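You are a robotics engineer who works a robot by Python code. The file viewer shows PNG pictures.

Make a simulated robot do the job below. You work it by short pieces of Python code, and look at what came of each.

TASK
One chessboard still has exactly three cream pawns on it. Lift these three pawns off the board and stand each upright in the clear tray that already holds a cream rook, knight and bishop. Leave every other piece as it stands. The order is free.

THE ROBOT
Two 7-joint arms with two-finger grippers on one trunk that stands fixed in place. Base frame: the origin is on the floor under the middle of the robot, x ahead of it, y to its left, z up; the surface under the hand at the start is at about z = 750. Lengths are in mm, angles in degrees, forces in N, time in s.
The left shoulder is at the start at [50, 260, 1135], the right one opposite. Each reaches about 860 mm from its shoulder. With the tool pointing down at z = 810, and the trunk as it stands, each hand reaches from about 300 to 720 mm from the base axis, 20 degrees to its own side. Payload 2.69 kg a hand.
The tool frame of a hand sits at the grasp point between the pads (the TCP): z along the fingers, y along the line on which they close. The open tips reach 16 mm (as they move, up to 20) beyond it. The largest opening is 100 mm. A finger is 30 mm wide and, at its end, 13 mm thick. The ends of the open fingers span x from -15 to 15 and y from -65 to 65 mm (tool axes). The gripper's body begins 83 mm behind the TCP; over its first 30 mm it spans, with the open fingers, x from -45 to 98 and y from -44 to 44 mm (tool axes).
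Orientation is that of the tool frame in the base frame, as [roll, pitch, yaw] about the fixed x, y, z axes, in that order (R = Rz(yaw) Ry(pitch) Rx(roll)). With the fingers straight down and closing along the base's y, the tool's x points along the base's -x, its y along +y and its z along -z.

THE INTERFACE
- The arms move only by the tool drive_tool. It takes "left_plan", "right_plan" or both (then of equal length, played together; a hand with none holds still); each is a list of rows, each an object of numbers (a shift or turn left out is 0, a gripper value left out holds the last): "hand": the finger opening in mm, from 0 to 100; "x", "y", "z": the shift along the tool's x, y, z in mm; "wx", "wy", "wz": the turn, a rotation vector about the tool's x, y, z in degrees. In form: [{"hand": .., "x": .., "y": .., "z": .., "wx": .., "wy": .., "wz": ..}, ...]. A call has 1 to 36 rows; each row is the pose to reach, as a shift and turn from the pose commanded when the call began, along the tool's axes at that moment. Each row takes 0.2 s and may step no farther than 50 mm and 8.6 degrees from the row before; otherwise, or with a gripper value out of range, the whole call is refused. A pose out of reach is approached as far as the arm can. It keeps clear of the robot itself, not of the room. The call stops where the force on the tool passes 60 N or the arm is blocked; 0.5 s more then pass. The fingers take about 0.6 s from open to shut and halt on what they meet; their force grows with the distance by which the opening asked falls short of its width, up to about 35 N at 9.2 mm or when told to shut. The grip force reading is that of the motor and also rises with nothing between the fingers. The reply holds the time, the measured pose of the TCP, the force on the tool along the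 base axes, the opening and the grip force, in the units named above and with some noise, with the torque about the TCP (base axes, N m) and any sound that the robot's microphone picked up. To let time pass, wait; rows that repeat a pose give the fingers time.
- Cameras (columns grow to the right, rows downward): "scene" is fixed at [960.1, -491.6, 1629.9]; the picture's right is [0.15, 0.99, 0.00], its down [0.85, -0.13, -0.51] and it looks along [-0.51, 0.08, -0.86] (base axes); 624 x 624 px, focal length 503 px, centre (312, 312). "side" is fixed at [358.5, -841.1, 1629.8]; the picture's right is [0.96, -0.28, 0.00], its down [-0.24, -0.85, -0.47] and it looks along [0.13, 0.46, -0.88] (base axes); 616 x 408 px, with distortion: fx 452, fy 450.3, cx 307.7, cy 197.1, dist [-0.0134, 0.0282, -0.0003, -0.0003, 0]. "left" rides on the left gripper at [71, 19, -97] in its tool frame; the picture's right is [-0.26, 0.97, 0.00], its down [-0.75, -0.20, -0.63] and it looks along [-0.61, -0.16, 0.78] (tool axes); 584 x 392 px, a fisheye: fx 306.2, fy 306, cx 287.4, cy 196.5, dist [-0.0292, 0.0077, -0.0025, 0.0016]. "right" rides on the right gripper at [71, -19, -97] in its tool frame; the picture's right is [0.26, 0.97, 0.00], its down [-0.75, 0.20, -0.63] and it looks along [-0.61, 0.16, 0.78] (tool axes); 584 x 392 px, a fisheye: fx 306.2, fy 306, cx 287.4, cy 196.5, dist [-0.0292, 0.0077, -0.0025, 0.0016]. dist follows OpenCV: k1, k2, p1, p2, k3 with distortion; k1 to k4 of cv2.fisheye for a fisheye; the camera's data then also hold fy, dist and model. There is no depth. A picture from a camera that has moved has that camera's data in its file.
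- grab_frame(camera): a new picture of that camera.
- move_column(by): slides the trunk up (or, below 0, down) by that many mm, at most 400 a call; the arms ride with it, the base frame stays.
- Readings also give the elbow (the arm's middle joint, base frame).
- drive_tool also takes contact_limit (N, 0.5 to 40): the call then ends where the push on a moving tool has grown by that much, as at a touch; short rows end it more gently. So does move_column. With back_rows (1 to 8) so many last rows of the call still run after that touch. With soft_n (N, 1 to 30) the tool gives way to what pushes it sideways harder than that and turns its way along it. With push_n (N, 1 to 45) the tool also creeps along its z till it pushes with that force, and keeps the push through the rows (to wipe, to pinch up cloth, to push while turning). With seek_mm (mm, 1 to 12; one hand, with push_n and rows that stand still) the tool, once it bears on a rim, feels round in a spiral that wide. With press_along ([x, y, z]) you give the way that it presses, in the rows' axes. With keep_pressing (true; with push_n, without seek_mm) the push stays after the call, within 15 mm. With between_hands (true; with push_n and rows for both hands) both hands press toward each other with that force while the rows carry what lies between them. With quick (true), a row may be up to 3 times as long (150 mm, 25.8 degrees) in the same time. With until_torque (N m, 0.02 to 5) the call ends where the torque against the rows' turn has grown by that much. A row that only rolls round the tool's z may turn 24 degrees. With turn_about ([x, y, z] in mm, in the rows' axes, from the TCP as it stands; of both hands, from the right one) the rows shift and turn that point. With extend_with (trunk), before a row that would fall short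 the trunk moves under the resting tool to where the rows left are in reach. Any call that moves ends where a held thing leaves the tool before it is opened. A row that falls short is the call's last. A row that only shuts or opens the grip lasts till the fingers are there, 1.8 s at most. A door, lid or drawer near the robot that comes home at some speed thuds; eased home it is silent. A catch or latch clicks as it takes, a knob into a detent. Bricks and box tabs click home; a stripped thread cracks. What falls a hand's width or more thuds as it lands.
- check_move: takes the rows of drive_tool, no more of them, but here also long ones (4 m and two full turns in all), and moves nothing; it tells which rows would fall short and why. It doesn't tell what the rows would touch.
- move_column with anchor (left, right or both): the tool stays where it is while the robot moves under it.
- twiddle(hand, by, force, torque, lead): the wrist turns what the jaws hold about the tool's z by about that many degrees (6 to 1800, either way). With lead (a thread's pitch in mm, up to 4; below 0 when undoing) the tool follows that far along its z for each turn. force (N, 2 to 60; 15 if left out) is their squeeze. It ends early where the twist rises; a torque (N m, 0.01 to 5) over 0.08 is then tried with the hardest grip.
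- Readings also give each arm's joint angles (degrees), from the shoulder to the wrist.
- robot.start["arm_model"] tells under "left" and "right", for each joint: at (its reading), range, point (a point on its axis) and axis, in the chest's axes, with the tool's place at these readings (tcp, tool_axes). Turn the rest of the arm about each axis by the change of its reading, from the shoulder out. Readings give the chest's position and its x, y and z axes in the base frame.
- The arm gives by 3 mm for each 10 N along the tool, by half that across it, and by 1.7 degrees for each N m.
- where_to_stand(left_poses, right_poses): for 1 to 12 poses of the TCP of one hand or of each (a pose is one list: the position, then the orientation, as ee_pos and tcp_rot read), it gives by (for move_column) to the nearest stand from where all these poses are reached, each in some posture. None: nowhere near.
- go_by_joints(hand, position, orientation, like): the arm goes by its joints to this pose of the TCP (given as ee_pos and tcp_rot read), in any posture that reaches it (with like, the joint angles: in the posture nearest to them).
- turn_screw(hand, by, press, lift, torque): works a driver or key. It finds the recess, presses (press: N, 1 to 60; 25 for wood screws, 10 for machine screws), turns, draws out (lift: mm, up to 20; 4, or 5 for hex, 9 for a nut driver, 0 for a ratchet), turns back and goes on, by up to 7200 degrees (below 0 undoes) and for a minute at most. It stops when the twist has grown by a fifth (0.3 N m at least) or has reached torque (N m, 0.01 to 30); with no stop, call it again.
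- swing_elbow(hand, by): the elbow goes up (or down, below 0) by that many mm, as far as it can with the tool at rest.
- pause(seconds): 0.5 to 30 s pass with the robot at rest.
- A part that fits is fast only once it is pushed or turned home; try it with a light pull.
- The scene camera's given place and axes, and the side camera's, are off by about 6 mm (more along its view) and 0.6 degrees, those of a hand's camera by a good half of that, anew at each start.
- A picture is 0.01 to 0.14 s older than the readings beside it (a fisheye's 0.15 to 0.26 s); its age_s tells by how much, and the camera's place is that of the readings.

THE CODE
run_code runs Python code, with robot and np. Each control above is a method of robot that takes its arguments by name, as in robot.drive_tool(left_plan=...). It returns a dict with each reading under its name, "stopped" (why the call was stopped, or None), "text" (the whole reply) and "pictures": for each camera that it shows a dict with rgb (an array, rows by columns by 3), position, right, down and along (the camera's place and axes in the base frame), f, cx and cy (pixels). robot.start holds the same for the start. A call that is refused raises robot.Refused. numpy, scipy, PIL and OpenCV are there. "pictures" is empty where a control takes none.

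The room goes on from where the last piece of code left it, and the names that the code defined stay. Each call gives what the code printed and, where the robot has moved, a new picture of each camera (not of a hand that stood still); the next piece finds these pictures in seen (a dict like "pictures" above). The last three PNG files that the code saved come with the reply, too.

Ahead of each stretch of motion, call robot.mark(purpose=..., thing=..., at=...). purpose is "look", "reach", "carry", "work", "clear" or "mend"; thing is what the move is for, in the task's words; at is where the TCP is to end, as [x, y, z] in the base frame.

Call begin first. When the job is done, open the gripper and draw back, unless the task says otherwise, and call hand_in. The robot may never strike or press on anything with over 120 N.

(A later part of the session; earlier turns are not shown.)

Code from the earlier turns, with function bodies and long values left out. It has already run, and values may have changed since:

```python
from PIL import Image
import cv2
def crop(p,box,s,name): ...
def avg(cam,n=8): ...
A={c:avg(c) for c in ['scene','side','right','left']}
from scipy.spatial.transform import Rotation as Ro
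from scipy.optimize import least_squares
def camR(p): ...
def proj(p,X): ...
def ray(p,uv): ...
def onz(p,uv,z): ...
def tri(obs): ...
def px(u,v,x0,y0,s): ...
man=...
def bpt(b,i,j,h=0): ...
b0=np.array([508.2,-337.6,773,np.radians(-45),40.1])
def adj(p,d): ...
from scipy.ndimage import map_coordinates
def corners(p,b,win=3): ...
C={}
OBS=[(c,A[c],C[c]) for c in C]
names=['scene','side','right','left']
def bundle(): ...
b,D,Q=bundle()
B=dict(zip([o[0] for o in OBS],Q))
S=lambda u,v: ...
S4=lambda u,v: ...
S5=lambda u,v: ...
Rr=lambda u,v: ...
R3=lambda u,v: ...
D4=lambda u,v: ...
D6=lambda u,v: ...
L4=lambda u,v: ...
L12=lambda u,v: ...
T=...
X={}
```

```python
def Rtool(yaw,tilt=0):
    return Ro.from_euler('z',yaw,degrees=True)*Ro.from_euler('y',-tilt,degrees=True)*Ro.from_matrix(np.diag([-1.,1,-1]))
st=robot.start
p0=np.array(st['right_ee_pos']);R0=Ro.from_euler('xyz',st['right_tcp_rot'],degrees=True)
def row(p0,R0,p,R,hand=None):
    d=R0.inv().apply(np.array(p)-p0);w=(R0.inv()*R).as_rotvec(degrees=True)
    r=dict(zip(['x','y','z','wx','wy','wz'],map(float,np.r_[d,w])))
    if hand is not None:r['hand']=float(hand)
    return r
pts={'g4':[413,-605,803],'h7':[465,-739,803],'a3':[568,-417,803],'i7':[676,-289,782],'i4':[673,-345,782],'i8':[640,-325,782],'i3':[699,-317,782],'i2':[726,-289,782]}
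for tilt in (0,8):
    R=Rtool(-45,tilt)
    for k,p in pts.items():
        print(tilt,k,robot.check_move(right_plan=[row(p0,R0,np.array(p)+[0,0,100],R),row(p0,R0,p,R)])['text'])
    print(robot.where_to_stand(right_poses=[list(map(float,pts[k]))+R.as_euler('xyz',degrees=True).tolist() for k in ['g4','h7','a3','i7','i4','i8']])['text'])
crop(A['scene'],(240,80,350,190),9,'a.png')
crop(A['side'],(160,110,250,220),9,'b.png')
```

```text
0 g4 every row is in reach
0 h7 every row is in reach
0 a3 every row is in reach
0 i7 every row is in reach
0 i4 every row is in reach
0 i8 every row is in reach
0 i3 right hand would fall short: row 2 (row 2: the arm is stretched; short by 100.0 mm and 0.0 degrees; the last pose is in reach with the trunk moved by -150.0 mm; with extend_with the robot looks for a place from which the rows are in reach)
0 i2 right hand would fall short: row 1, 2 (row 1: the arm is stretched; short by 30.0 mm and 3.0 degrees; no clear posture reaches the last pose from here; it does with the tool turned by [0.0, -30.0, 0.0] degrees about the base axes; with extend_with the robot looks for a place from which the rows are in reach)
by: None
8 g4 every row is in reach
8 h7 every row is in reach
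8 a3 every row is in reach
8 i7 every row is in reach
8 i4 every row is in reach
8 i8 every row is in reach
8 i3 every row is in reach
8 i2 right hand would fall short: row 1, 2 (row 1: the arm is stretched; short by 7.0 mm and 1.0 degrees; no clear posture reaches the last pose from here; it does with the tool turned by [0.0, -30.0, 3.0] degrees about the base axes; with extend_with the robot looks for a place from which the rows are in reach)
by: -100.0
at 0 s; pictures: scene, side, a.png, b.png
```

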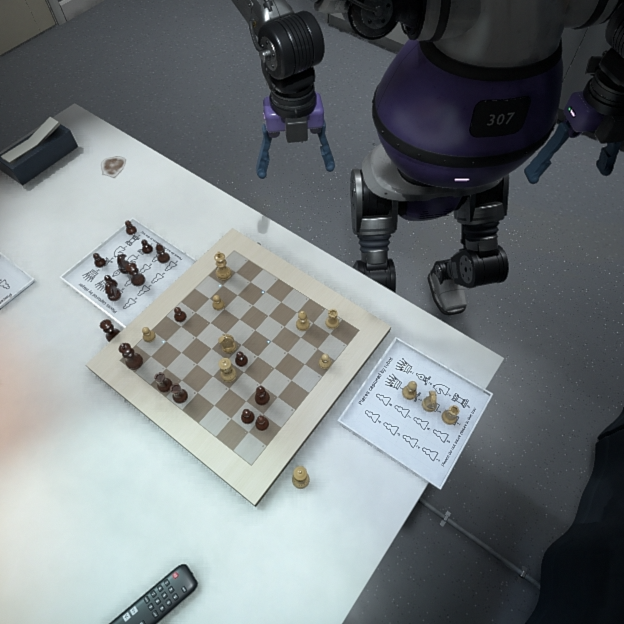

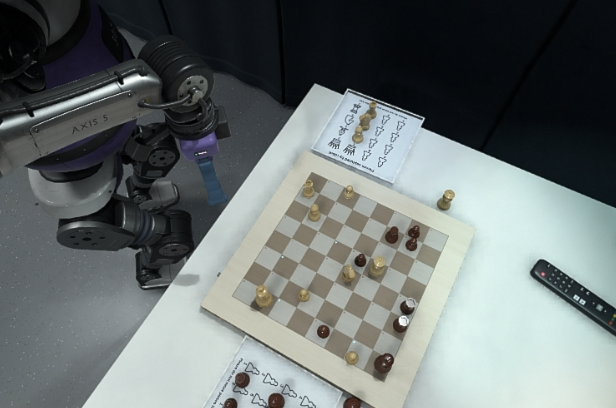

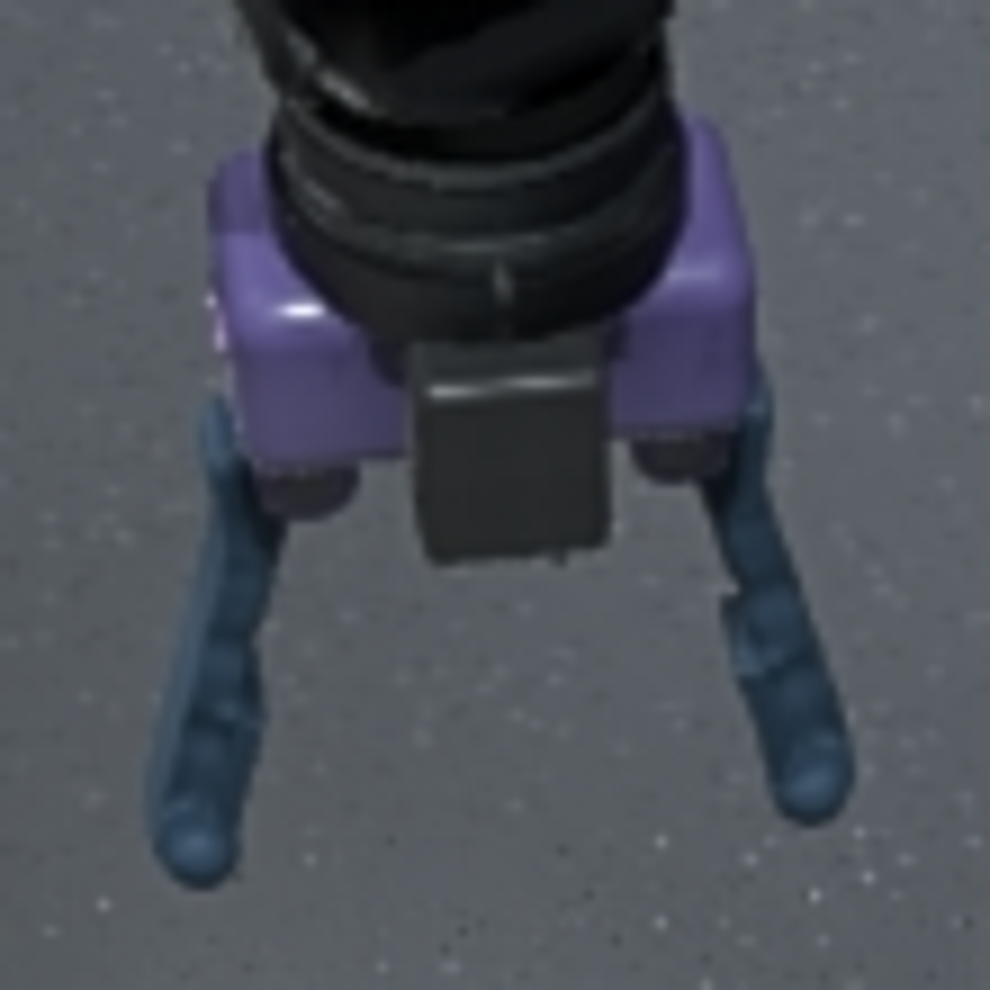

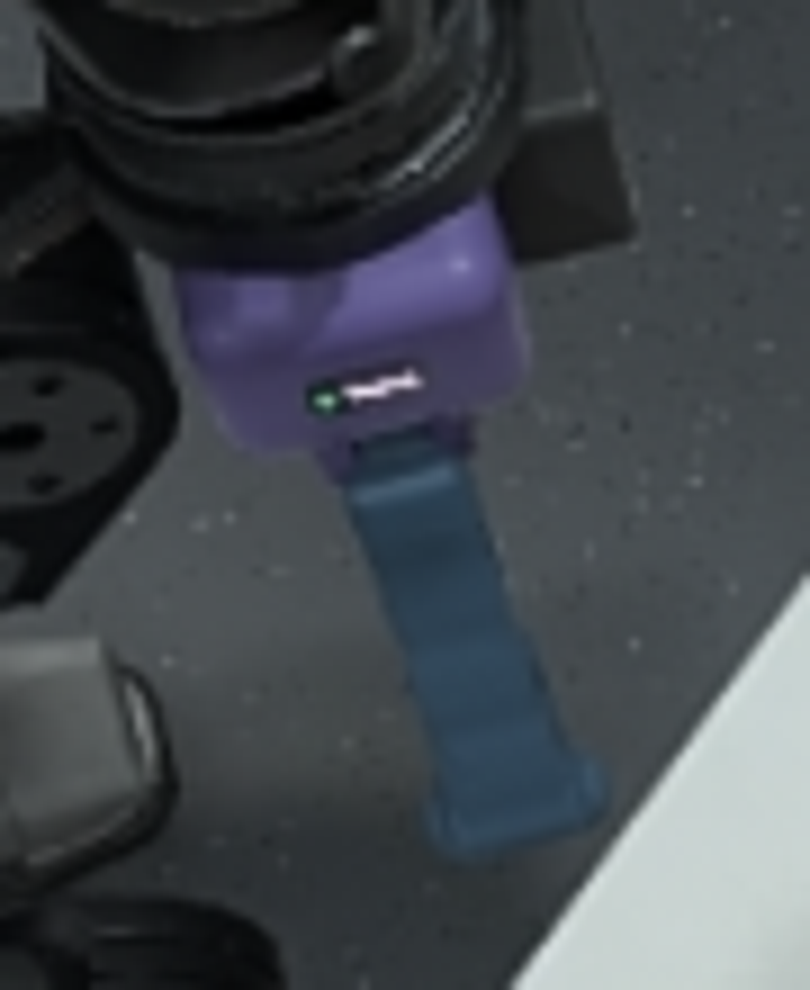

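```python
from scipy.spatial.transform import Slerp
RG=Rtool(-45,6)
def show(r):
    print(r['stopped'],{k:r[k] for k in r if k.startswith('right_') or k in('t','chest position')})
    for l in r['text'].split('\n'):
        if not l.startswith(('left_','right_','chest','t:','trunk')):print('  ',l)
robot.mark(purpose='reach',thing='cream pawn',at=[413,-605,803])
r=robot.move_column(by=-100);show(r)
cur={'p':np.array(r['right_ee_pos']),'R':Ro.from_euler('xyz',r['right_tcp_rot'],degrees=True),'h':100}
def drive(ps,Rs=None,hs=None,**kw):
    n=len(ps)
    rows=[row(cur['p'],cur['R'],ps[i],cur['R'] if Rs is None else Rs[i],None if hs is None else hs[i]) for i in range(n)]
    ck=robot.check_move(right_plan=rows)['text']
    if 'every row' not in ck: print(ck); raise Exception('reach')
    r=robot.drive_tool(right_plan=rows,**kw);show(r)
    if r['stopped']: cur['p']=np.array(r['right_ee_pos'])
    else: cur['p']=np.array(ps[-1],float)
    if Rs is not None:cur['R']=Rs[n-1]
    if hs is not None:cur['h']=hs[-1]
    return r
def ease(n):
    t=np.arange(1,n+1)/n; return (1-np.cos(np.pi*t))/2
def bez(P,s):
    P=[np.array(p,float) for p in P]
    from math import comb
    n=len(P)-1
    return np.array([sum(comb(n,i)*(1-t)**(n-i)*t**i*P[i] for i in range(n+1)) for t in s])
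s=ease(10); tg=np.array([413,-605,850.])
ps=bez([cur['p'],[413,-605,915],tg],s)
Rs=Slerp([0,1],Ro.concatenate([cur['R'],RG]))(s)
r=drive(ps,Rs,100+(34-100)*np.minimum(1,s*1.3))
H1=avg('right',6)
crop(H1,(170,60,410,280),5,'a.png')
```

```text
None {'t': 1.8, 'right_ee_pos': [312.2, -430.9, 927.7], 'right_tcp_rot': [-180.0, 0.2, 180.0], 'right_force': [0.6, 0.8, 0.4], 'right_torque': [0.02, 0.01, 0.0], 'right_gripper_width': 99.9, 'right_grasp_force': 0.1, 'right_joint angles': [17.5, 120.0, -14.8, 126.6, 116.2, -77.2, 25.2], 'right_elbow': [17.7, -547.8, 1193.7], 'chest position': [-1.0, -0.6, 1035.8]}
None {'t': 4.2, 'right_ee_pos': [411.9, -604.9, 849.3], 'right_tcp_rot': [179.9, 5.8, 134.8], 'right_force': [-0.6, -0.1, -0.2], 'right_torque': [-0.02, 0.0, -0.04], 'right_gripper_width': 33.9, 'right_grasp_force': 0.1, 'right_joint angles': [-11.5, 112.2, -7.6, 92.0, 108.0, -66.6, 45.7], 'right_elbow': [94.7, -565.2, 1150.0], 'chest position': [-0.9, -0.7, 1035.4]}
   right joints allow a turn about the tool's z of: [150.0, -220.0]
at 4 s; pictures: scene, right, left, side, a.png
```

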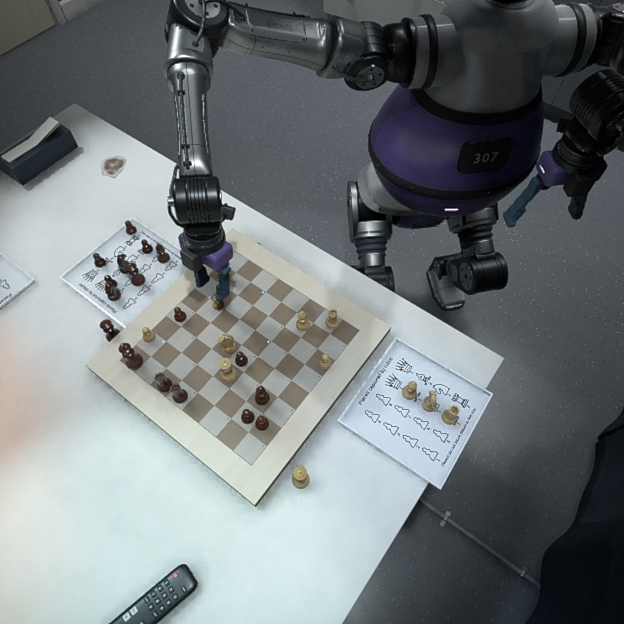

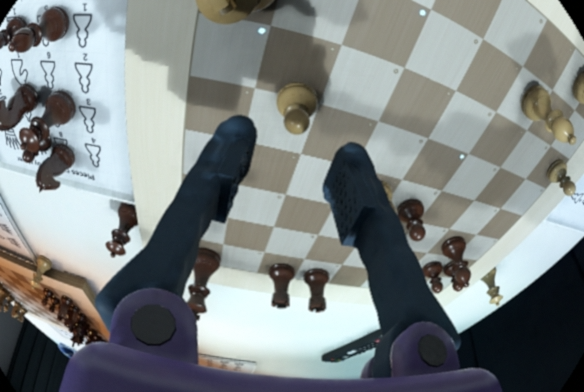

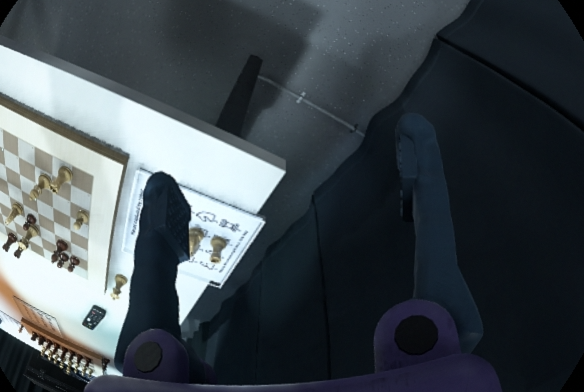

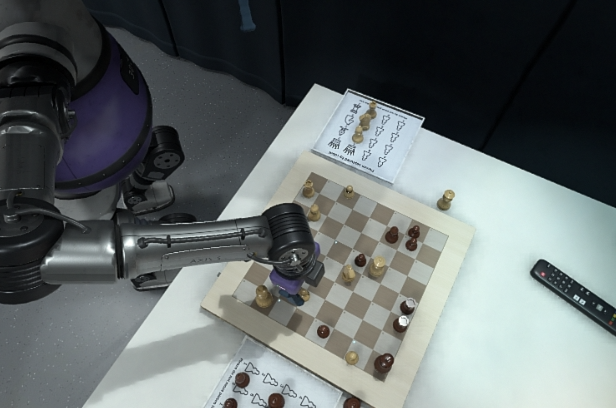

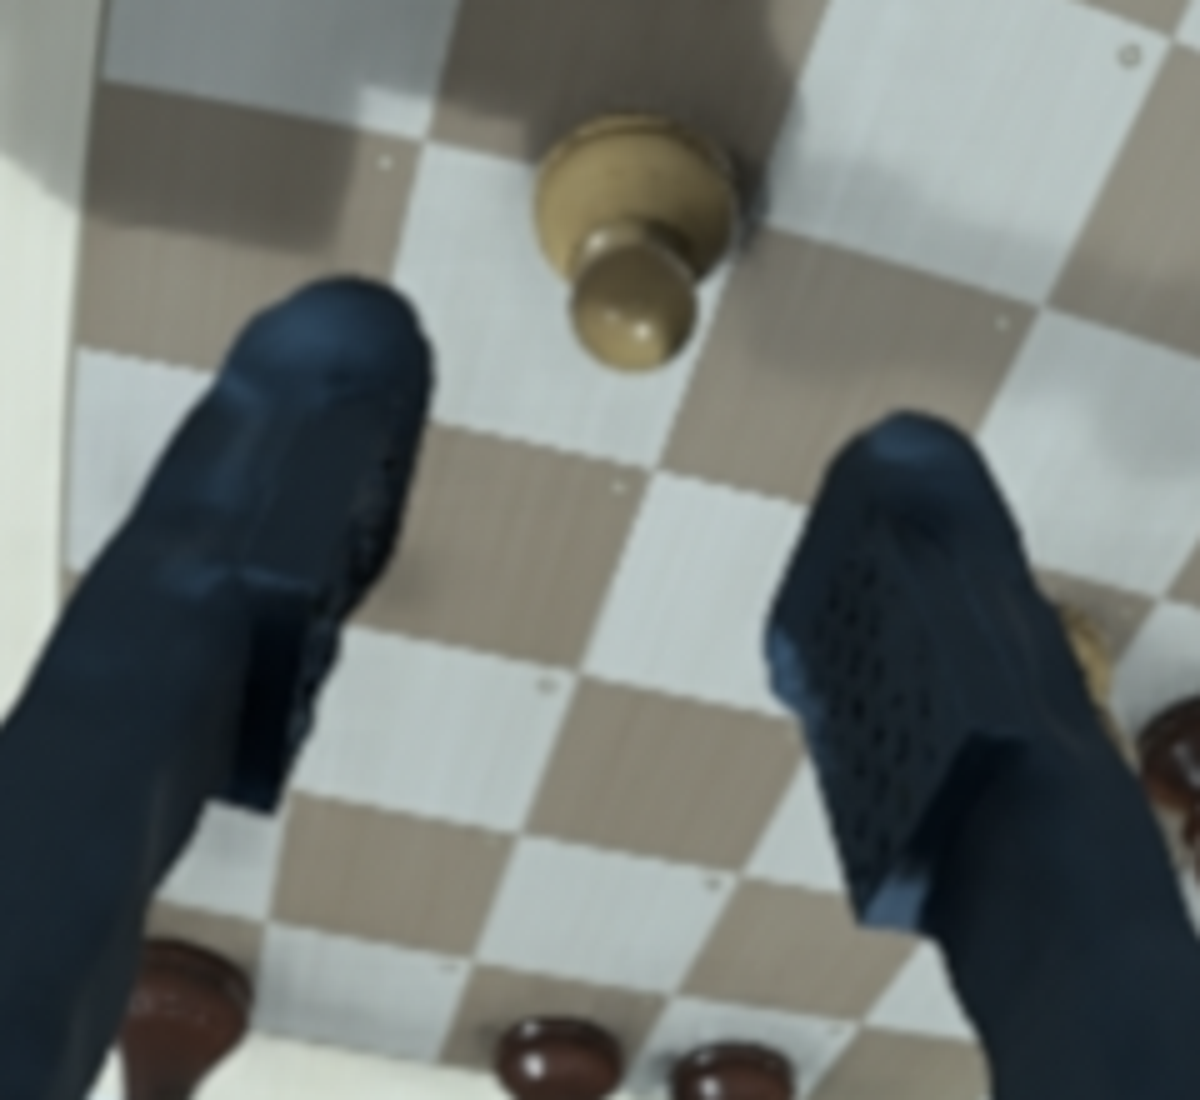

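```python
HL=avg('left',6)
q=adj(H1,D['right'])
print(proj(q,X['g4head']),px(633,308,170,60,5),proj(q,bpt(b,6,4)),px(655,470,170,60,5))
c1=corners(q,b,4);c2=corners(adj(HL,D['left']),b,3);print(len(c1),len(c2))
OBS+= [('right',H1,c1),('left',HL,c2)]
Bold=B
b,D,Q=bundle()
def retri():
    m={id(Bold[c]):Q[i] for i,c in enumerate(names)}
    for k,o in T.items(): X[k],e=tri([(m[id(p)],uv) for p,uv in o])
retri()
for k in ['g4head','h7head','a3head','i4','i8','i3','i7','wKtop']:print(k,X[k].round(1))
q=Q[4]
hd=onz(q,px(633,308,170,60,5),X['g4head'][2]);print(hd,'head d',126/5*np.linalg.norm(hd-q['position'])/306, 'base',202/5*np.linalg.norm(X['g4base']-q['position'])/306/1.01)
pm=np.array(r['right_ee_pos']);Rm=Ro.from_euler('xyz',r['right_tcp_rot'],degrees=True)
from PIL import ImageDraw
crop(H1,(170,60,410,280),5,'a.png');im=Image.open('a.png');dr=ImageDraw.Draw(im)
def dot(Xp,col,q=q,x0=170,y0=60,s=5):
    u,v=(proj(q,Xp)[0]+.5-[x0,y0])*s;dr.ellipse([u-4,v-4,u+4,v+4],fill=col)
for sy in(-1,1):
    for x in(-15,0,15):
        for z,c in((-15,'cyan'),(0,'red'),(19,'yellow')): dot(pm+Rm.apply([x,sy*17,z]),c)
im.save('a.png')
crop(H1,(490,60,584,220),7,'b.png')
```

```text
[[297.45510752 120.95101969]] [296.1 121.1] [[301.83717056 152.82158989]] [300.5 153.5]
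22 12
board [ 506.998 -340.526  772.949   -0.787   39.966] -45.10529465573157 sd [1.24 1.18 2.   0.   0.1 ]
scene [-5.03 -1.25  8.99 -0.04 -0.15 -0.21] [-0.05 -0.02  0.03 -0.   -0.   -0.  ] 0.13
side [-1.76  0.08 -0.98 -0.12 -0.17  0.2 ] [-0.02  0.   -0.   -0.   -0.    0.  ] 0.31
right [-1.57  0.08 -0.28 -0.22 -0.05 -0.05] [-0.12  0.07 -0.04 -0.01 -0.05  0.1 ] 0.17
left [ 2.5  -0.35 -2.24  0.05  0.19  0.  ] [ 0.09 -0.23 -0.    0.02  0.01  0.02] 0.15
right [-1.57  0.08 -0.28 -0.22 -0.05 -0.05] [ 0.05 -0.07  0.04  0.    0.04 -0.11] 0.15
left [ 2.5  -0.35 -2.24  0.05  0.19  0.  ] [-0.    0.21 -0.03 -0.02  0.   -0.02] 0.15
g4head [ 412.3 -605.2  800.7]
h7head [ 464.1 -739.8  800.5]
a3head [ 567.  -416.7  800.5]
i4 [ 672.5 -344.9  751.6]
i8 [ 644.7 -318.9  752.3]
i3 [ 699.1 -317.1  752.1]
i7 [ 670.8 -290.2  751.1]
wKtop [ 337.1 -590.1  842.6]
[ 411.75848505 -604.68984764  800.74528519] head d 13.229993113877986 base 23.698646676327265
at 4 s; pictures: a.png, b.png
```

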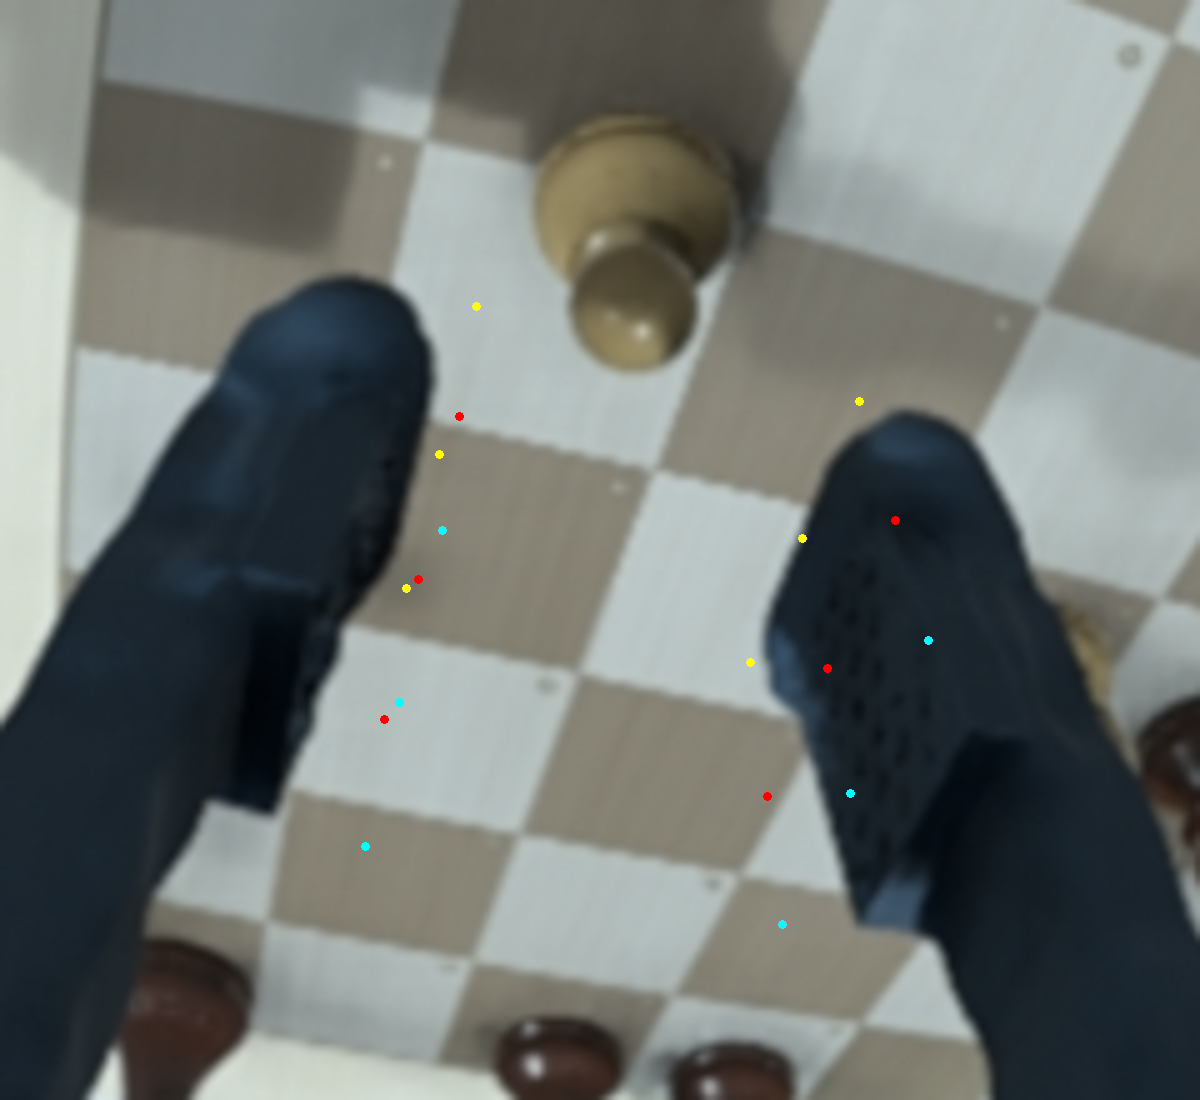

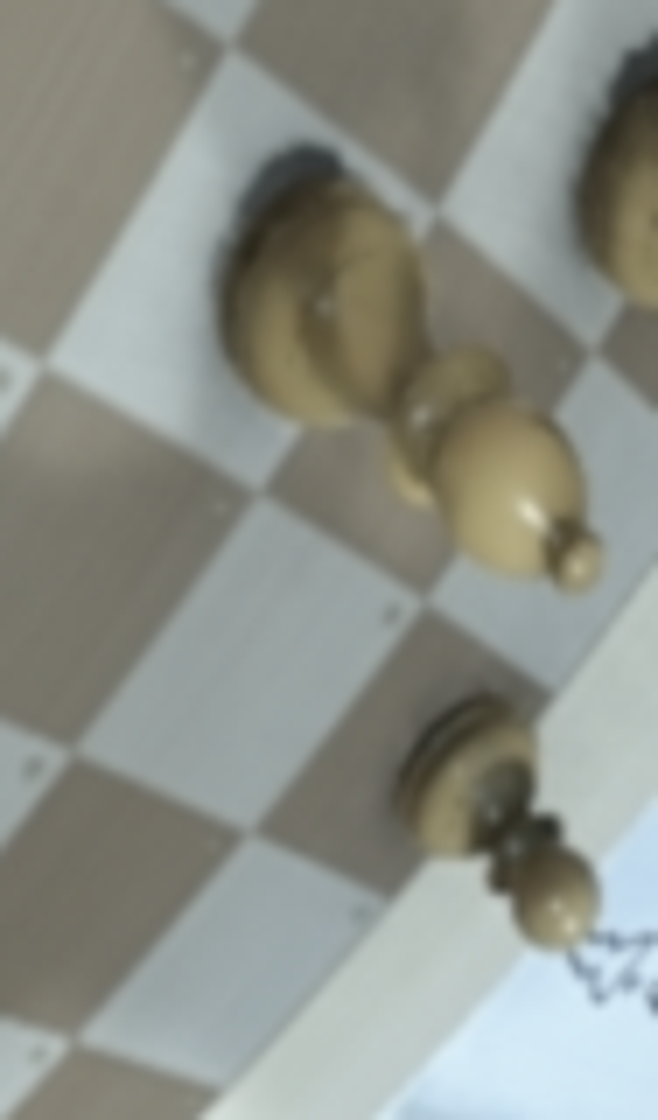

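```python
robot.mark(purpose='reach',thing='cream pawn',at=[412.6,-604.3,801.5])
r=drive(bez([cur['p'],[413.4,-604.4,802.2]],ease(5)))
H2=avg('right',6)
crop(H2,(170,90,410,310),5,'a.png')
q=adj(H2,D['right']);print((proj(q,X['g4head'])[0]+.5-[170,90])*5)
```

```text
None {'t': 5.4, 'right_ee_pos': [413.2, -605.7, 800.6], 'right_tcp_rot': [-180.0, 5.7, 134.8], 'right_force': [0.6, 0.3, -1.4], 'right_torque': [-0.02, 0.0, 0.01], 'right_gripper_width': 33.9, 'right_grasp_force': 0.1, 'right_joint angles': [-19.2, 109.4, -4.8, 91.7, 104.7, -61.7, 47.2], 'right_elbow': [106.6, -574.7, 1132.6], 'chest position': [-0.9, -0.8, 1035.4]}
   right joints allow a turn about the tool's z of: [150.0, -220.0]
[612.47653095 461.31979606]
at 5 s; pictures: scene, right, side, a.png
```

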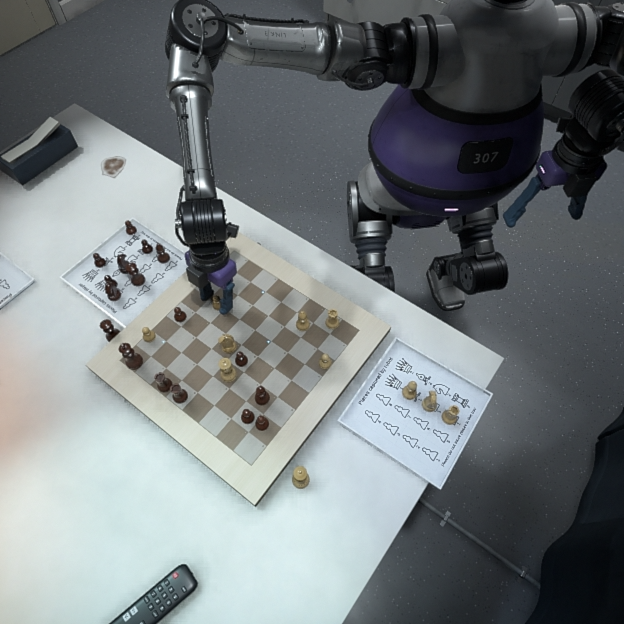

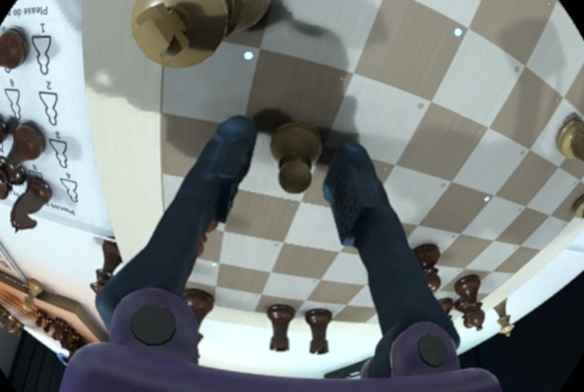

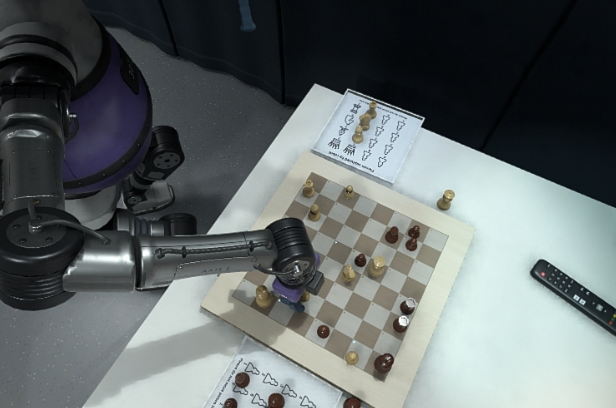

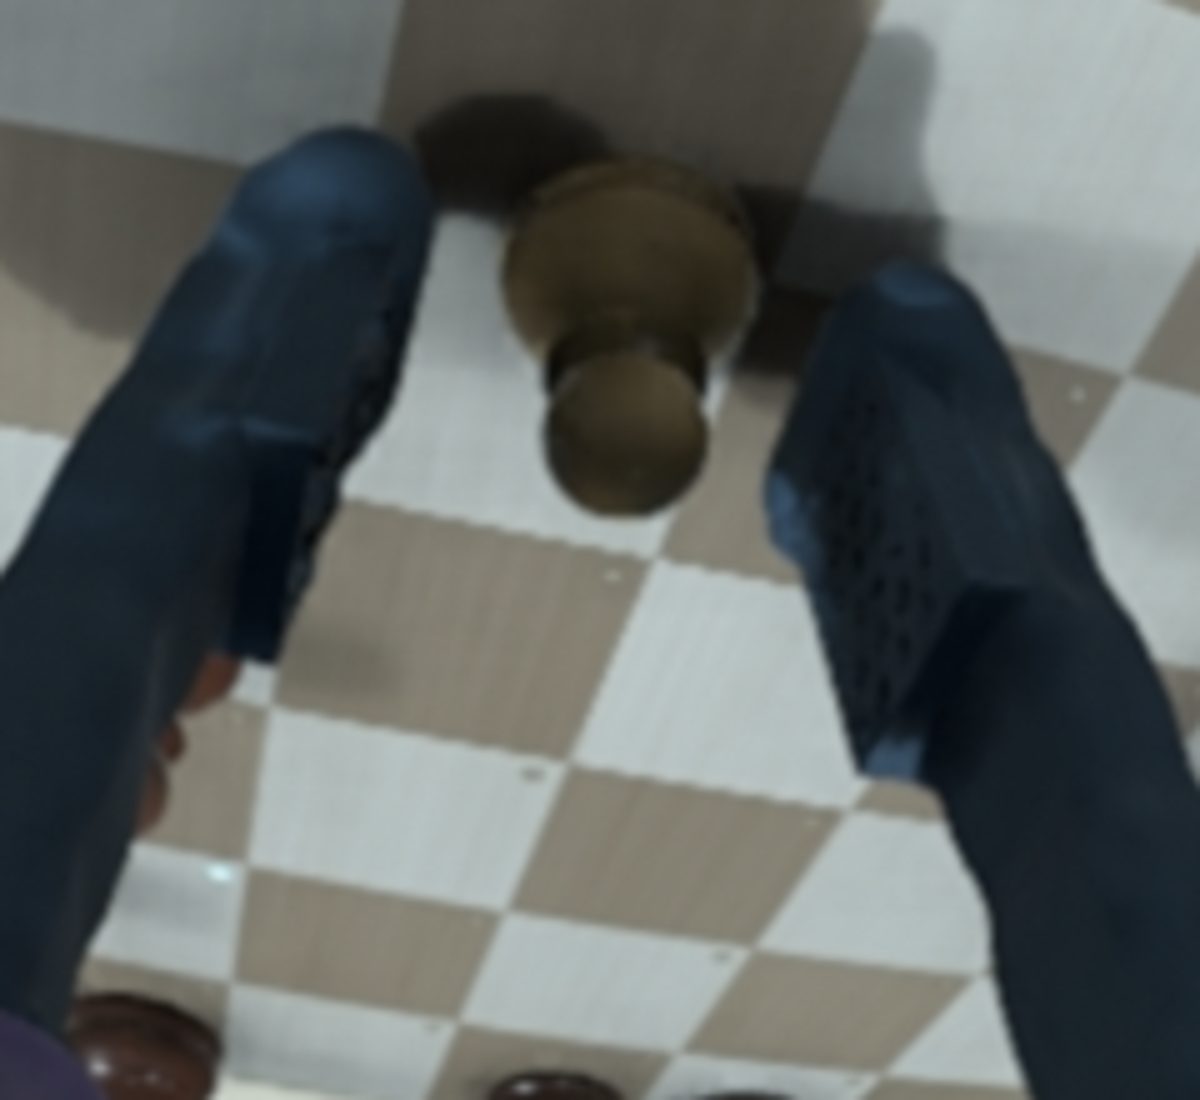

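```python
OBS.append(('right',H2,corners(adj(H2,D['right']),b,6)));print(len(OBS[-1][2]))
b,D,Q=bundle();retri()
r=drive([cur['p']]*3,hs=[24,16,7])
zg=r['right_ee_pos'][2]
H3=avg('right',6)
crop(H3,(170,90,410,310),5,'a.png')
for k in ['g4head','h7head','a3head','i4','i8','i3','i7','i2','i1','i6']:print(k,X[k].round(1))
for k in ['i3','i2','i4']:
    print(k,robot.check_move(right_plan=[row(cur['p'],cur['R'],X[k]+[0,0,dz],RG) for dz in(140,80,28)])['text'])
```

```text
17
board [ 508.524 -340.093  770.786   -0.786   40.133] -45.056304458591356 sd [1.2  1.2  1.98 0.   0.1 ]
scene [-4.5   0.23  5.93 -0.08 -0.16 -0.26] [-0.05  0.    0.02 -0.   -0.   -0.  ] 0.13
side [-0.9   0.33 -2.77 -0.14 -0.14  0.14] [-0.01  0.   -0.01 -0.   -0.    0.  ] 0.31
right [-1.71  0.53  0.62 -0.17 -0.1  -0.01] [-0.06  0.    0.   -0.01 -0.02  0.05] 0.16
left [ 4.19 -0.54 -1.68  0.05  0.23 -0.03] [ 0.09 -0.19 -0.03  0.02  0.    0.02] 0.15
right [-1.71  0.53  0.62 -0.17 -0.1  -0.01] [ 0.26 -0.46  0.89  0.    0.09 -0.2 ] 0.16
left [ 4.19 -0.54 -1.68  0.05  0.23 -0.03] [ 0.03  0.16  0.01 -0.02  0.01 -0.02] 0.15
right [-1.71  0.53  0.62 -0.17 -0.1  -0.01] [-0.27  0.49 -0.87 -0.   -0.07  0.05] 0.25
None {'t': 7.1, 'right_ee_pos': [413.5, -605.4, 803.9], 'right_tcp_rot': [179.5, 6.0, 134.8], 'right_force': [2.0, 2.2, 5.8], 'right_mean force': [0.44, 0.41, 1.33], 'right_torque': [0.1, -0.08, 0.01], 'right_gripper_width': 12.7, 'right_grasp_force': 17.9, 'right_joint angles': [-18.2, 109.3, -5.2, 92.0, 104.7, -61.7, 47.3], 'right_elbow': [100.4, -574.0, 1131.7], 'chest position': [-1.1, -0.2, 1035.5]}
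   right joints allow a turn about the tool's z of: [150.0, -220.0]
g4head [ 413.6 -606.   798.7]
h7head [ 465.8 -741.1  798.5]
a3head [ 568.9 -416.6  798.4]
i4 [ 674.8 -344.4  749.3]
i8 [ 646.8 -318.3  750. ]
i3 [ 701.5 -316.5  749.8]
i7 [ 673.  -289.5  748.8]
i2 [ 728.7 -288.   749.8]
i1 [ 755.6 -260.2  750.3]
i6 [ 699.9 -261.8  751.2]
i3 right hand would fall short: row 1, 2, 3 (row 1: joint 1, 2 at its end (1 is at the shoulder); short by 90.0 mm and 0.0 degrees; another posture of the arm reaches the last pose; with extend_with the robot looks for a place from which the rows are in reach)
i2 right hand would fall short: row 1, 2, 3 (row 1: joint 1, 2 at its end (1 is at the shoulder); short by 132.0 mm and 0.0 degrees; no clear posture reaches the last pose from here; it does with the tool turned by [21.0, -21.0, 3.0] degrees about the base axes; with extend_with the robot looks for a place from which the rows are in reach)
i4 right hand would fall short: row 1, 2, 3 (row 1: joint 1, 2 at its end (1 is at the shoulder); short by 49.0 mm and 0.0 degrees; another posture of the arm reaches the last pose; with extend_with the robot looks for a place from which the rows are in reach)
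at 7 s; pictures: scene, right, side, a.png
```

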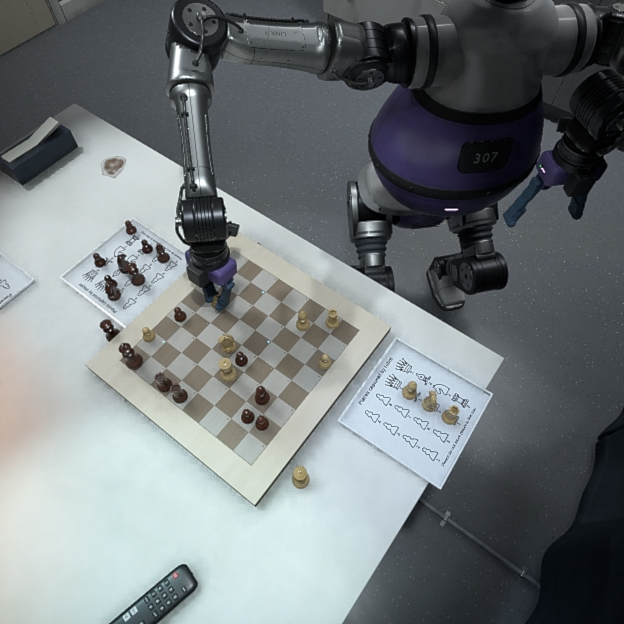

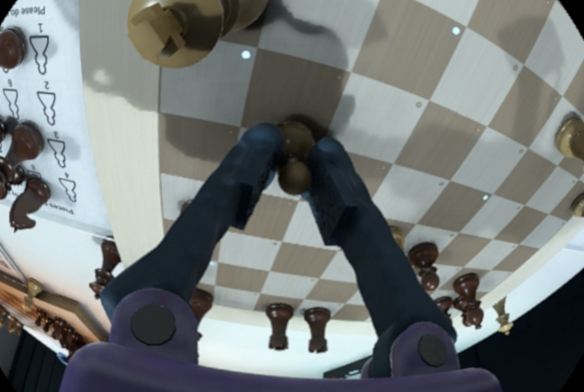

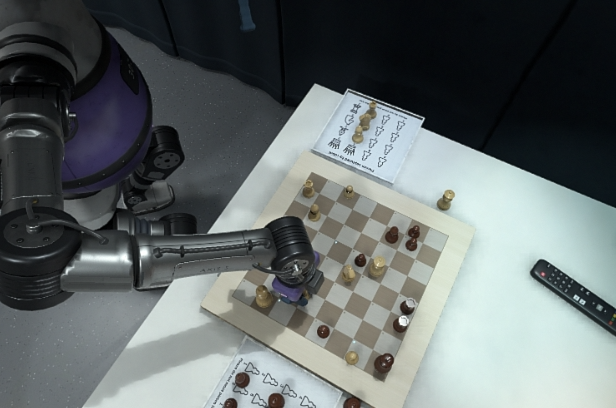

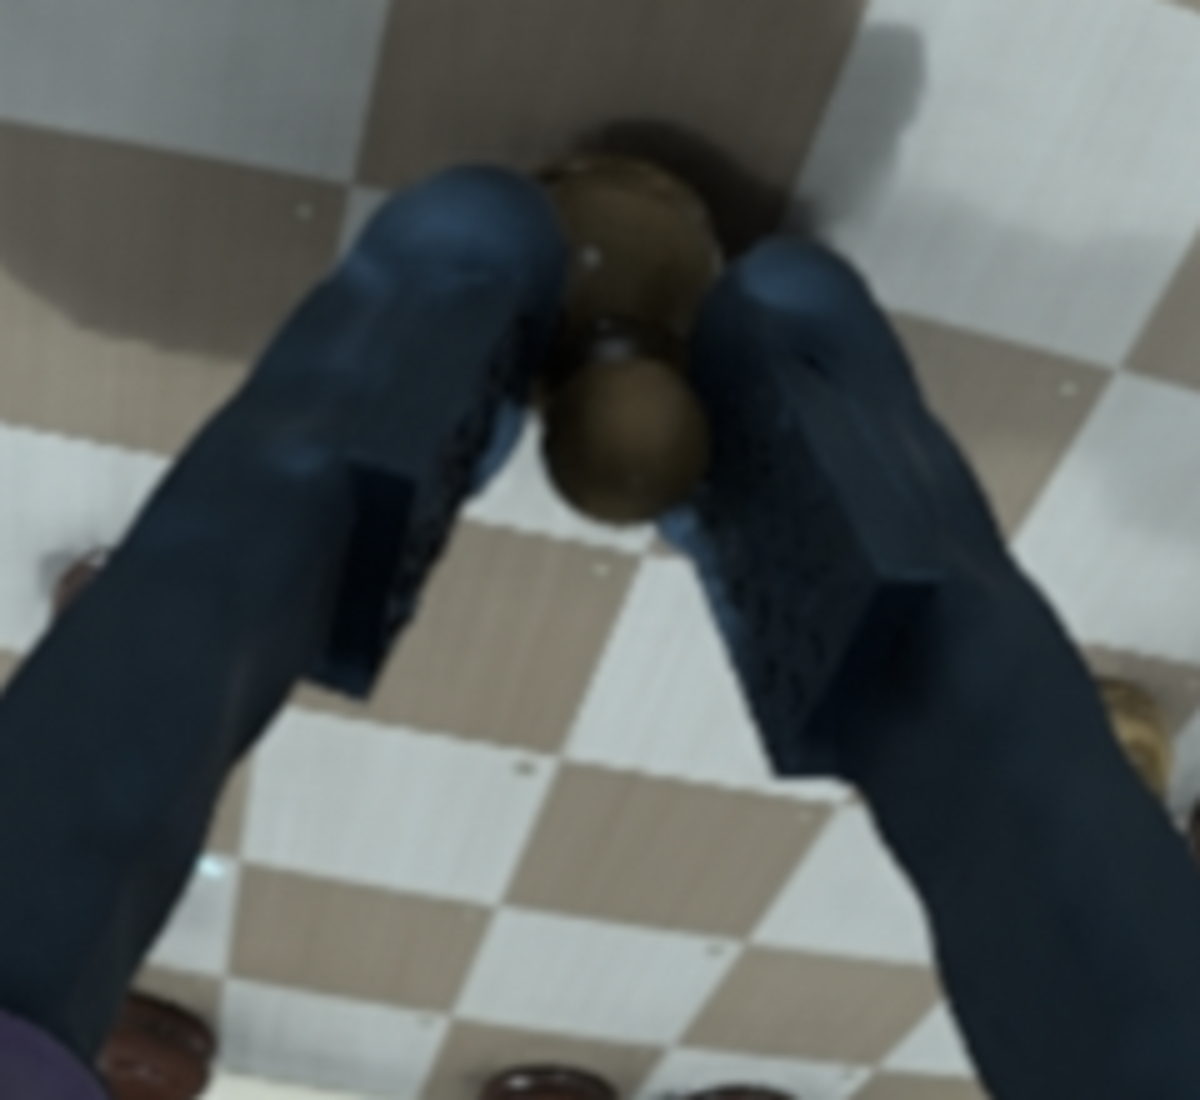

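```python
AM=robot.start['arm_model']['right']
def fk(qd,chest):
    R=np.eye(3);t=np.zeros(3);P=[]
    for i in range(7):
        p=np.array(AM['point'][i]);a=np.array(AM['axis'][i]);a=a/np.linalg.norm(a)
        P.append(R@p+t+chest)
        Ri=Ro.from_rotvec(a*np.radians(qd[i]-AM['at'][i])).as_matrix()
        t=R@(p-Ri@p)+t;R=R@Ri
    return R@np.array(AM['tcp'])+t+chest,Ro.from_matrix(R@np.array(AM['tool_axes']).T),P
chest=np.array(r['chest position']);qn=np.array(r['right_joint angles'])
print(fk(qn,chest)[0],fk(qn,chest)[1].as_euler('xyz',degrees=True))
lo,hi=np.array(AM['range']).T
def ik(p,R,q0,ez=None,chest=chest):
    def f(q):
        a,Rr_,P=fk(q,chest)
        return np.r_[a-p,(Rr_*R.inv()).as_rotvec(degrees=True)*3,(q-q0)*0.003,0 if ez is None else (P[3][2]-ez)*.1]
    s=least_squares(f,np.clip(q0,lo+1,hi-1),bounds=(lo,hi));return s.x,np.linalg.norm(s.fun[:6])
for nm,p in [('tray',[675,-344,890]),('i3',[701,-316,780]),('i3hi',[701,-316,890]),('h7',[466,-741,803]),('a3',[569,-417,803]),('g4hi',[413,-605,900])]:
    for ez in (1000,1040,1080,1120):
        q,e=ik(np.array(p,float),RG,np.array([80,40,-50,50,90,-90,20.]),ez);print(nm,ez,q.round(0),round(e,1),fk(q,chest)[2][3].round(0))
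for k in ['i8','i4','i3']:
    tg=X[k]+[0,0,75]
    ps=bez([cur['p'],cur['p']+[0,0,130],[*tg[:2],930],tg],ease(22))
    print(k,robot.check_move(right_plan=[row(cur['p'],cur['R'],p,RG) for p in ps])['text'])
```

```text
[ 413.37169619 -604.14783217  804.46360426] [179.4799336    6.0169979  134.80533387]
tray 1000 [  81.   23.  -48.   44.   49. -106.   55.] 0.0 [ 357. -375. 1000.]
tray 1040 [ 90.  27. -75.  44.  74. -97.  60.] 0.0 [ 351. -395. 1040.]
tray 1080 [  99.   28. -100.   44.   94.  -89.   61.] 0.0 [ 347. -396. 1080.]
tray 1120 [ 108.   24. -126.   44.  117.  -80.   58.] 0.0 [ 345. -381. 1120.]
i3 1000 [ 83.  17. -80.  28.  75. -84.  56.] 0.0 [ 368. -339. 1000.]
i3 1040 [  93.   15. -122.   28.  114.  -75.   55.] 0.0 [ 372. -331. 1040.]
i3 1080 [  97.   12. -147.   29.  139.  -69.   51.] 0.6 [ 374. -316. 1060.]
i3 1120 [  98.   12. -147.   30.  139.  -69.   52.] 1.7 [ 373. -318. 1064.]
i3hi 1000 [  81.    4.   -1.   28.   -3. -105.   40.] 0.3 [ 377. -282. 1007.]
i3hi 1040 [ 89.  16. -63.  27.  61. -98.  53.] 0.0 [ 371. -333. 1040.]
i3hi 1080 [  99.   17. -106.   27.  101.  -88.   55.] 0.0 [ 368. -336. 1080.]
i3hi 1120 [ 107.   11. -147.   28.  140.  -80.   50.] 0.2 [ 366. -314. 1113.]
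h7 1000 [ 70.  70. -62.  45.  77. -86.  18.] 0.0 [ 174. -564. 1000.]
h7 1040 [  94.   71. -105.   45.   97.  -78.   19.] 0.0 [ 175. -566. 1040.]
h7 1080 [ 114.   66. -145.   45.  119.  -69.   16.] 0.0 [ 189. -557. 1080.]
h7 1120 [ 115.   65. -147.   45.  120.  -69.   16.] 0.2 [ 189. -556. 1082.]
a3 1000 [ 79.  54. -78.  80.  78. -90.  69.] 0.0 [ 255. -517. 1000.]
a3 1040 [ 92.  55. -98.  80.  87. -82.  71.] 0.0 [ 257. -517. 1040.]
a3 1080 [ 104.   52. -117.   80.   96.  -74.   70.] 0.0 [ 261. -510. 1080.]
a3 1120 [ 115.   47. -135.   80.  107.  -66.   69.] 0.0 [ 268. -493. 1120.]
g4hi 1000 [  32.   81.  -13.   91.   78. -105.   47.] 0.0 [  95. -586. 1000.]
g4hi 1040 [ 91.  87. -80.  91.  86. -98.  48.] 0.0 [  84. -589. 1040.]
g4hi 1080 [ 154.   85. -147.   91.   90.  -93.   48.] 0.4 [  81. -588. 1062.]
g4hi 1120 [ 154.   85. -147.   90.   90.  -93.   48.] 1.2 [  82. -588. 1064.]
i8 right hand would fall short: row 17, 18, 19, 20, 21, 22 (row 17: joint 1, 2 at its end (1 is at the shoulder); short by 19.0 mm and 0.0 degrees; another posture of the arm reaches the last pose; with extend_with the robot looks for a place from which the rows are in reach)
i4 right hand would fall short: row 16, 17, 18, 19, 20, 21, 22 (row 16: joint 1, 2 at its end (1 is at the shoulder); short by 23.0 mm and 0.0 degrees; another posture of the arm reaches the last pose; with extend_with the robot looks for a place from which the rows are in reach)
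i3 right hand would fall short: row 15, 16, 17, 18, 19, 20, 21, 22 (row 15: joint 1, 2 at its end (1 is at the shoulder); short by 32.0 mm and 0.0 degrees; another posture of the arm reaches the last pose; with extend_with the robot looks for a place from which the rows are in reach)
at 7 s; pictures: scene, side
```

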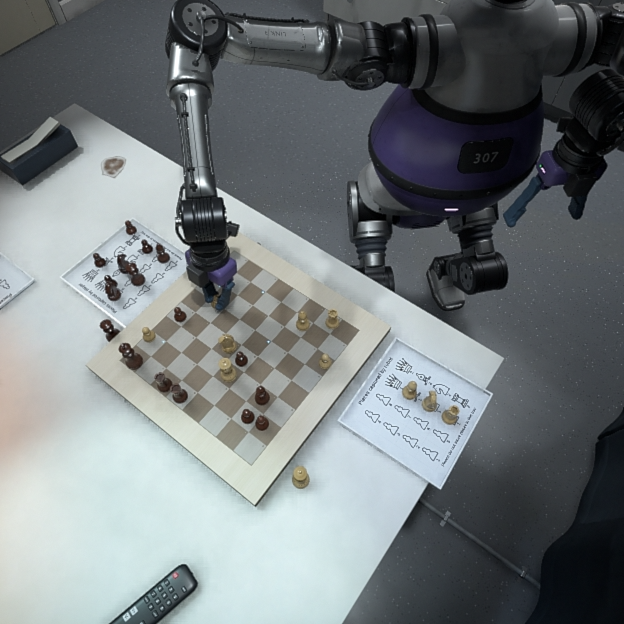

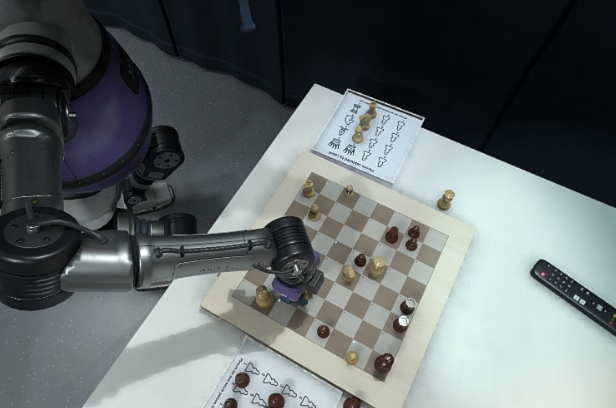

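```python
for ez0 in (1130,1170):
  qa,e=ik(np.array([415,-603,910.]),RG,qn,ez0);print('start',qa.round(0),e)
  for tgp in ([701,-316,860.],[675,-344,860.]):
    for ez in (1000,1040,1080):
        qb,e=ik(np.array(tgp),RG,np.array([80,40,-50,50,90,-90,20.]),ez)
        tr=[fk(qa+(qb-qa)*t,chest) for t in np.linspace(0,1,7)]
        print(tgp,ez,qb.round(0),[tuple(a[0].round(0).astype(int).tolist()) for a in tr],max(np.degrees((a[1]*RG.inv()).magnitude()) for a in tr).round(0))
tg=np.array([701,-316,830.])
for via in ([370,-590,930],[330,-560,960],[400,-500,960]):
    ps=bez([cur['p'],cur['p']+[0,0,130],via,[*tg[:2],930],tg],ease(24))
    print(via,robot.check_move(right_plan=[row(cur['p'],cur['R'],p,RG) for p in ps])['text'])
```

```text
start [ -7. 107.   3.  90. 103. -82.  47.] 6.65110343679178e-05
[701, -316, 860.0] 1000 [  81.   12.  -36.   29.   34. -100.   50.] [(415, -603, 910), (412, -668, 867), (438, -675, 798), (499, -626, 741), (579, -534, 728), (653, -424, 770), (701, -316, 860)] 25.0
[701, -316, 860.0] 1040 [ 90.  18. -81.  29.  77. -91.  56.] [(415, -603, 910), (401, -649, 839), (426, -628, 754), (488, -557, 698), (566, -465, 695), (641, -381, 749), (701, -316, 860)] 31.0
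[701, -316, 860.0] 1080 [ 100.   16. -120.   29.  113.  -82.   55.] [(415, -603, 910), (391, -629, 810), (414, -578, 711), (472, -485, 655), (543, -397, 657), (622, -341, 720), (701, -316, 860)] 41.0
[675, -344, 860.0] 1000 [  81.   26.  -59.   45.   60. -100.   58.] [(415, -603, 910), (403, -647, 859), (423, -640, 794), (476, -590, 746), (548, -512, 738), (619, -426, 777), (675, -344, 860)] 24.0
[675, -344, 860.0] 1040 [ 90.  29. -84.  45.  81. -92.  61.] [(415, -603, 910), (399, -639, 846), (420, -618, 774), (475, -556, 726), (546, -476, 723), (616, -401, 767), (675, -344, 860)] 28.0
[675, -344, 860.0] 1080 [ 100.   28. -109.   45.  101.  -83.   61.] [(415, -603, 910), (395, -629, 831), (419, -591, 750), (475, -514, 703), (542, -431, 704), (611, -371, 754), (675, -344, 860)] 34.0
start [ -7. 115.  -5.  90. 111. -74.  44.] 5.517652789582024e-05
[701, -316, 860.0] 1000 [  81.   12.  -36.   29.   34. -100.   50.] [(415, -603, 910), (410, -675, 875), (431, -691, 807), (492, -645, 745), (575, -552, 727), (653, -435, 768), (701, -316, 860)] 25.0
[701, -316, 860.0] 1040 [ 90.  18. -81.  29.  77. -91.  56.] [(415, -603, 910), (394, -662, 847), (413, -650, 759), (476, -581, 697), (559, -486, 690), (639, -393, 745), (701, -316, 860)] 32.0
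[701, -316, 860.0] 1080 [ 100.   16. -120.   29.  113.  -82.   55.] [(415, -603, 910), (381, -647, 818), (398, -606, 714), (457, -515, 650), (535, -421, 649), (620, -355, 715), (701, -316, 860)] 41.0
[675, -344, 860.0] 1000 [  81.   26.  -59.   45.   60. -100.   58.] [(415, -603, 910), (398, -656, 865), (413, -656, 798), (466, -608, 746), (540, -528, 734), (616, -435, 773), (675, -344, 860)] 24.0
[675, -344, 860.0] 1040 [ 90.  29. -84.  45.  81. -92.  61.] [(415, -603, 910), (391, -651, 853), (407, -638, 777), (462, -577, 724), (537, -494, 716), (613, -411, 762), (675, -344, 860)] 29.0
[675, -344, 860.0] 1080 [ 100.   28. -109.   45.  101.  -83.   61.] [(415, -603, 910), (385, -644, 838), (402, -614, 752), (459, -539, 698), (533, -452, 695), (608, -383, 748), (675, -344, 860)] 35.0
[370, -590, 930] right hand would fall short: row 17, 18, 19, 20, 21, 22, 23, 24 (row 17: joint 1, 2 at its end (1 is at the shoulder); short by 8.0 mm and 0.0 degrees; another posture of the arm reaches the last pose; with extend_with the robot looks for a place from which the rows are in reach)
[330, -560, 960] right hand would fall short: row 18, 19, 20, 21, 22, 23, 24 (row 18: joint 1, 2 at its end (1 is at the shoulder); short by 34.0 mm and 0.0 degrees; another posture of the arm reaches the last pose; with extend_with the robot looks for a place from which the rows are in reach)
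[400, -500, 960] right hand would fall short: row 17, 18, 19, 20, 21, 22, 23, 24 (row 17: joint 1, 2 at its end (1 is at the shoulder); short by 16.0 mm and 0.0 degrees; another posture of the arm reaches the last pose; with extend_with the robot looks for a place from which the rows are in reach)
at 7 s; pictures: scene, side
```

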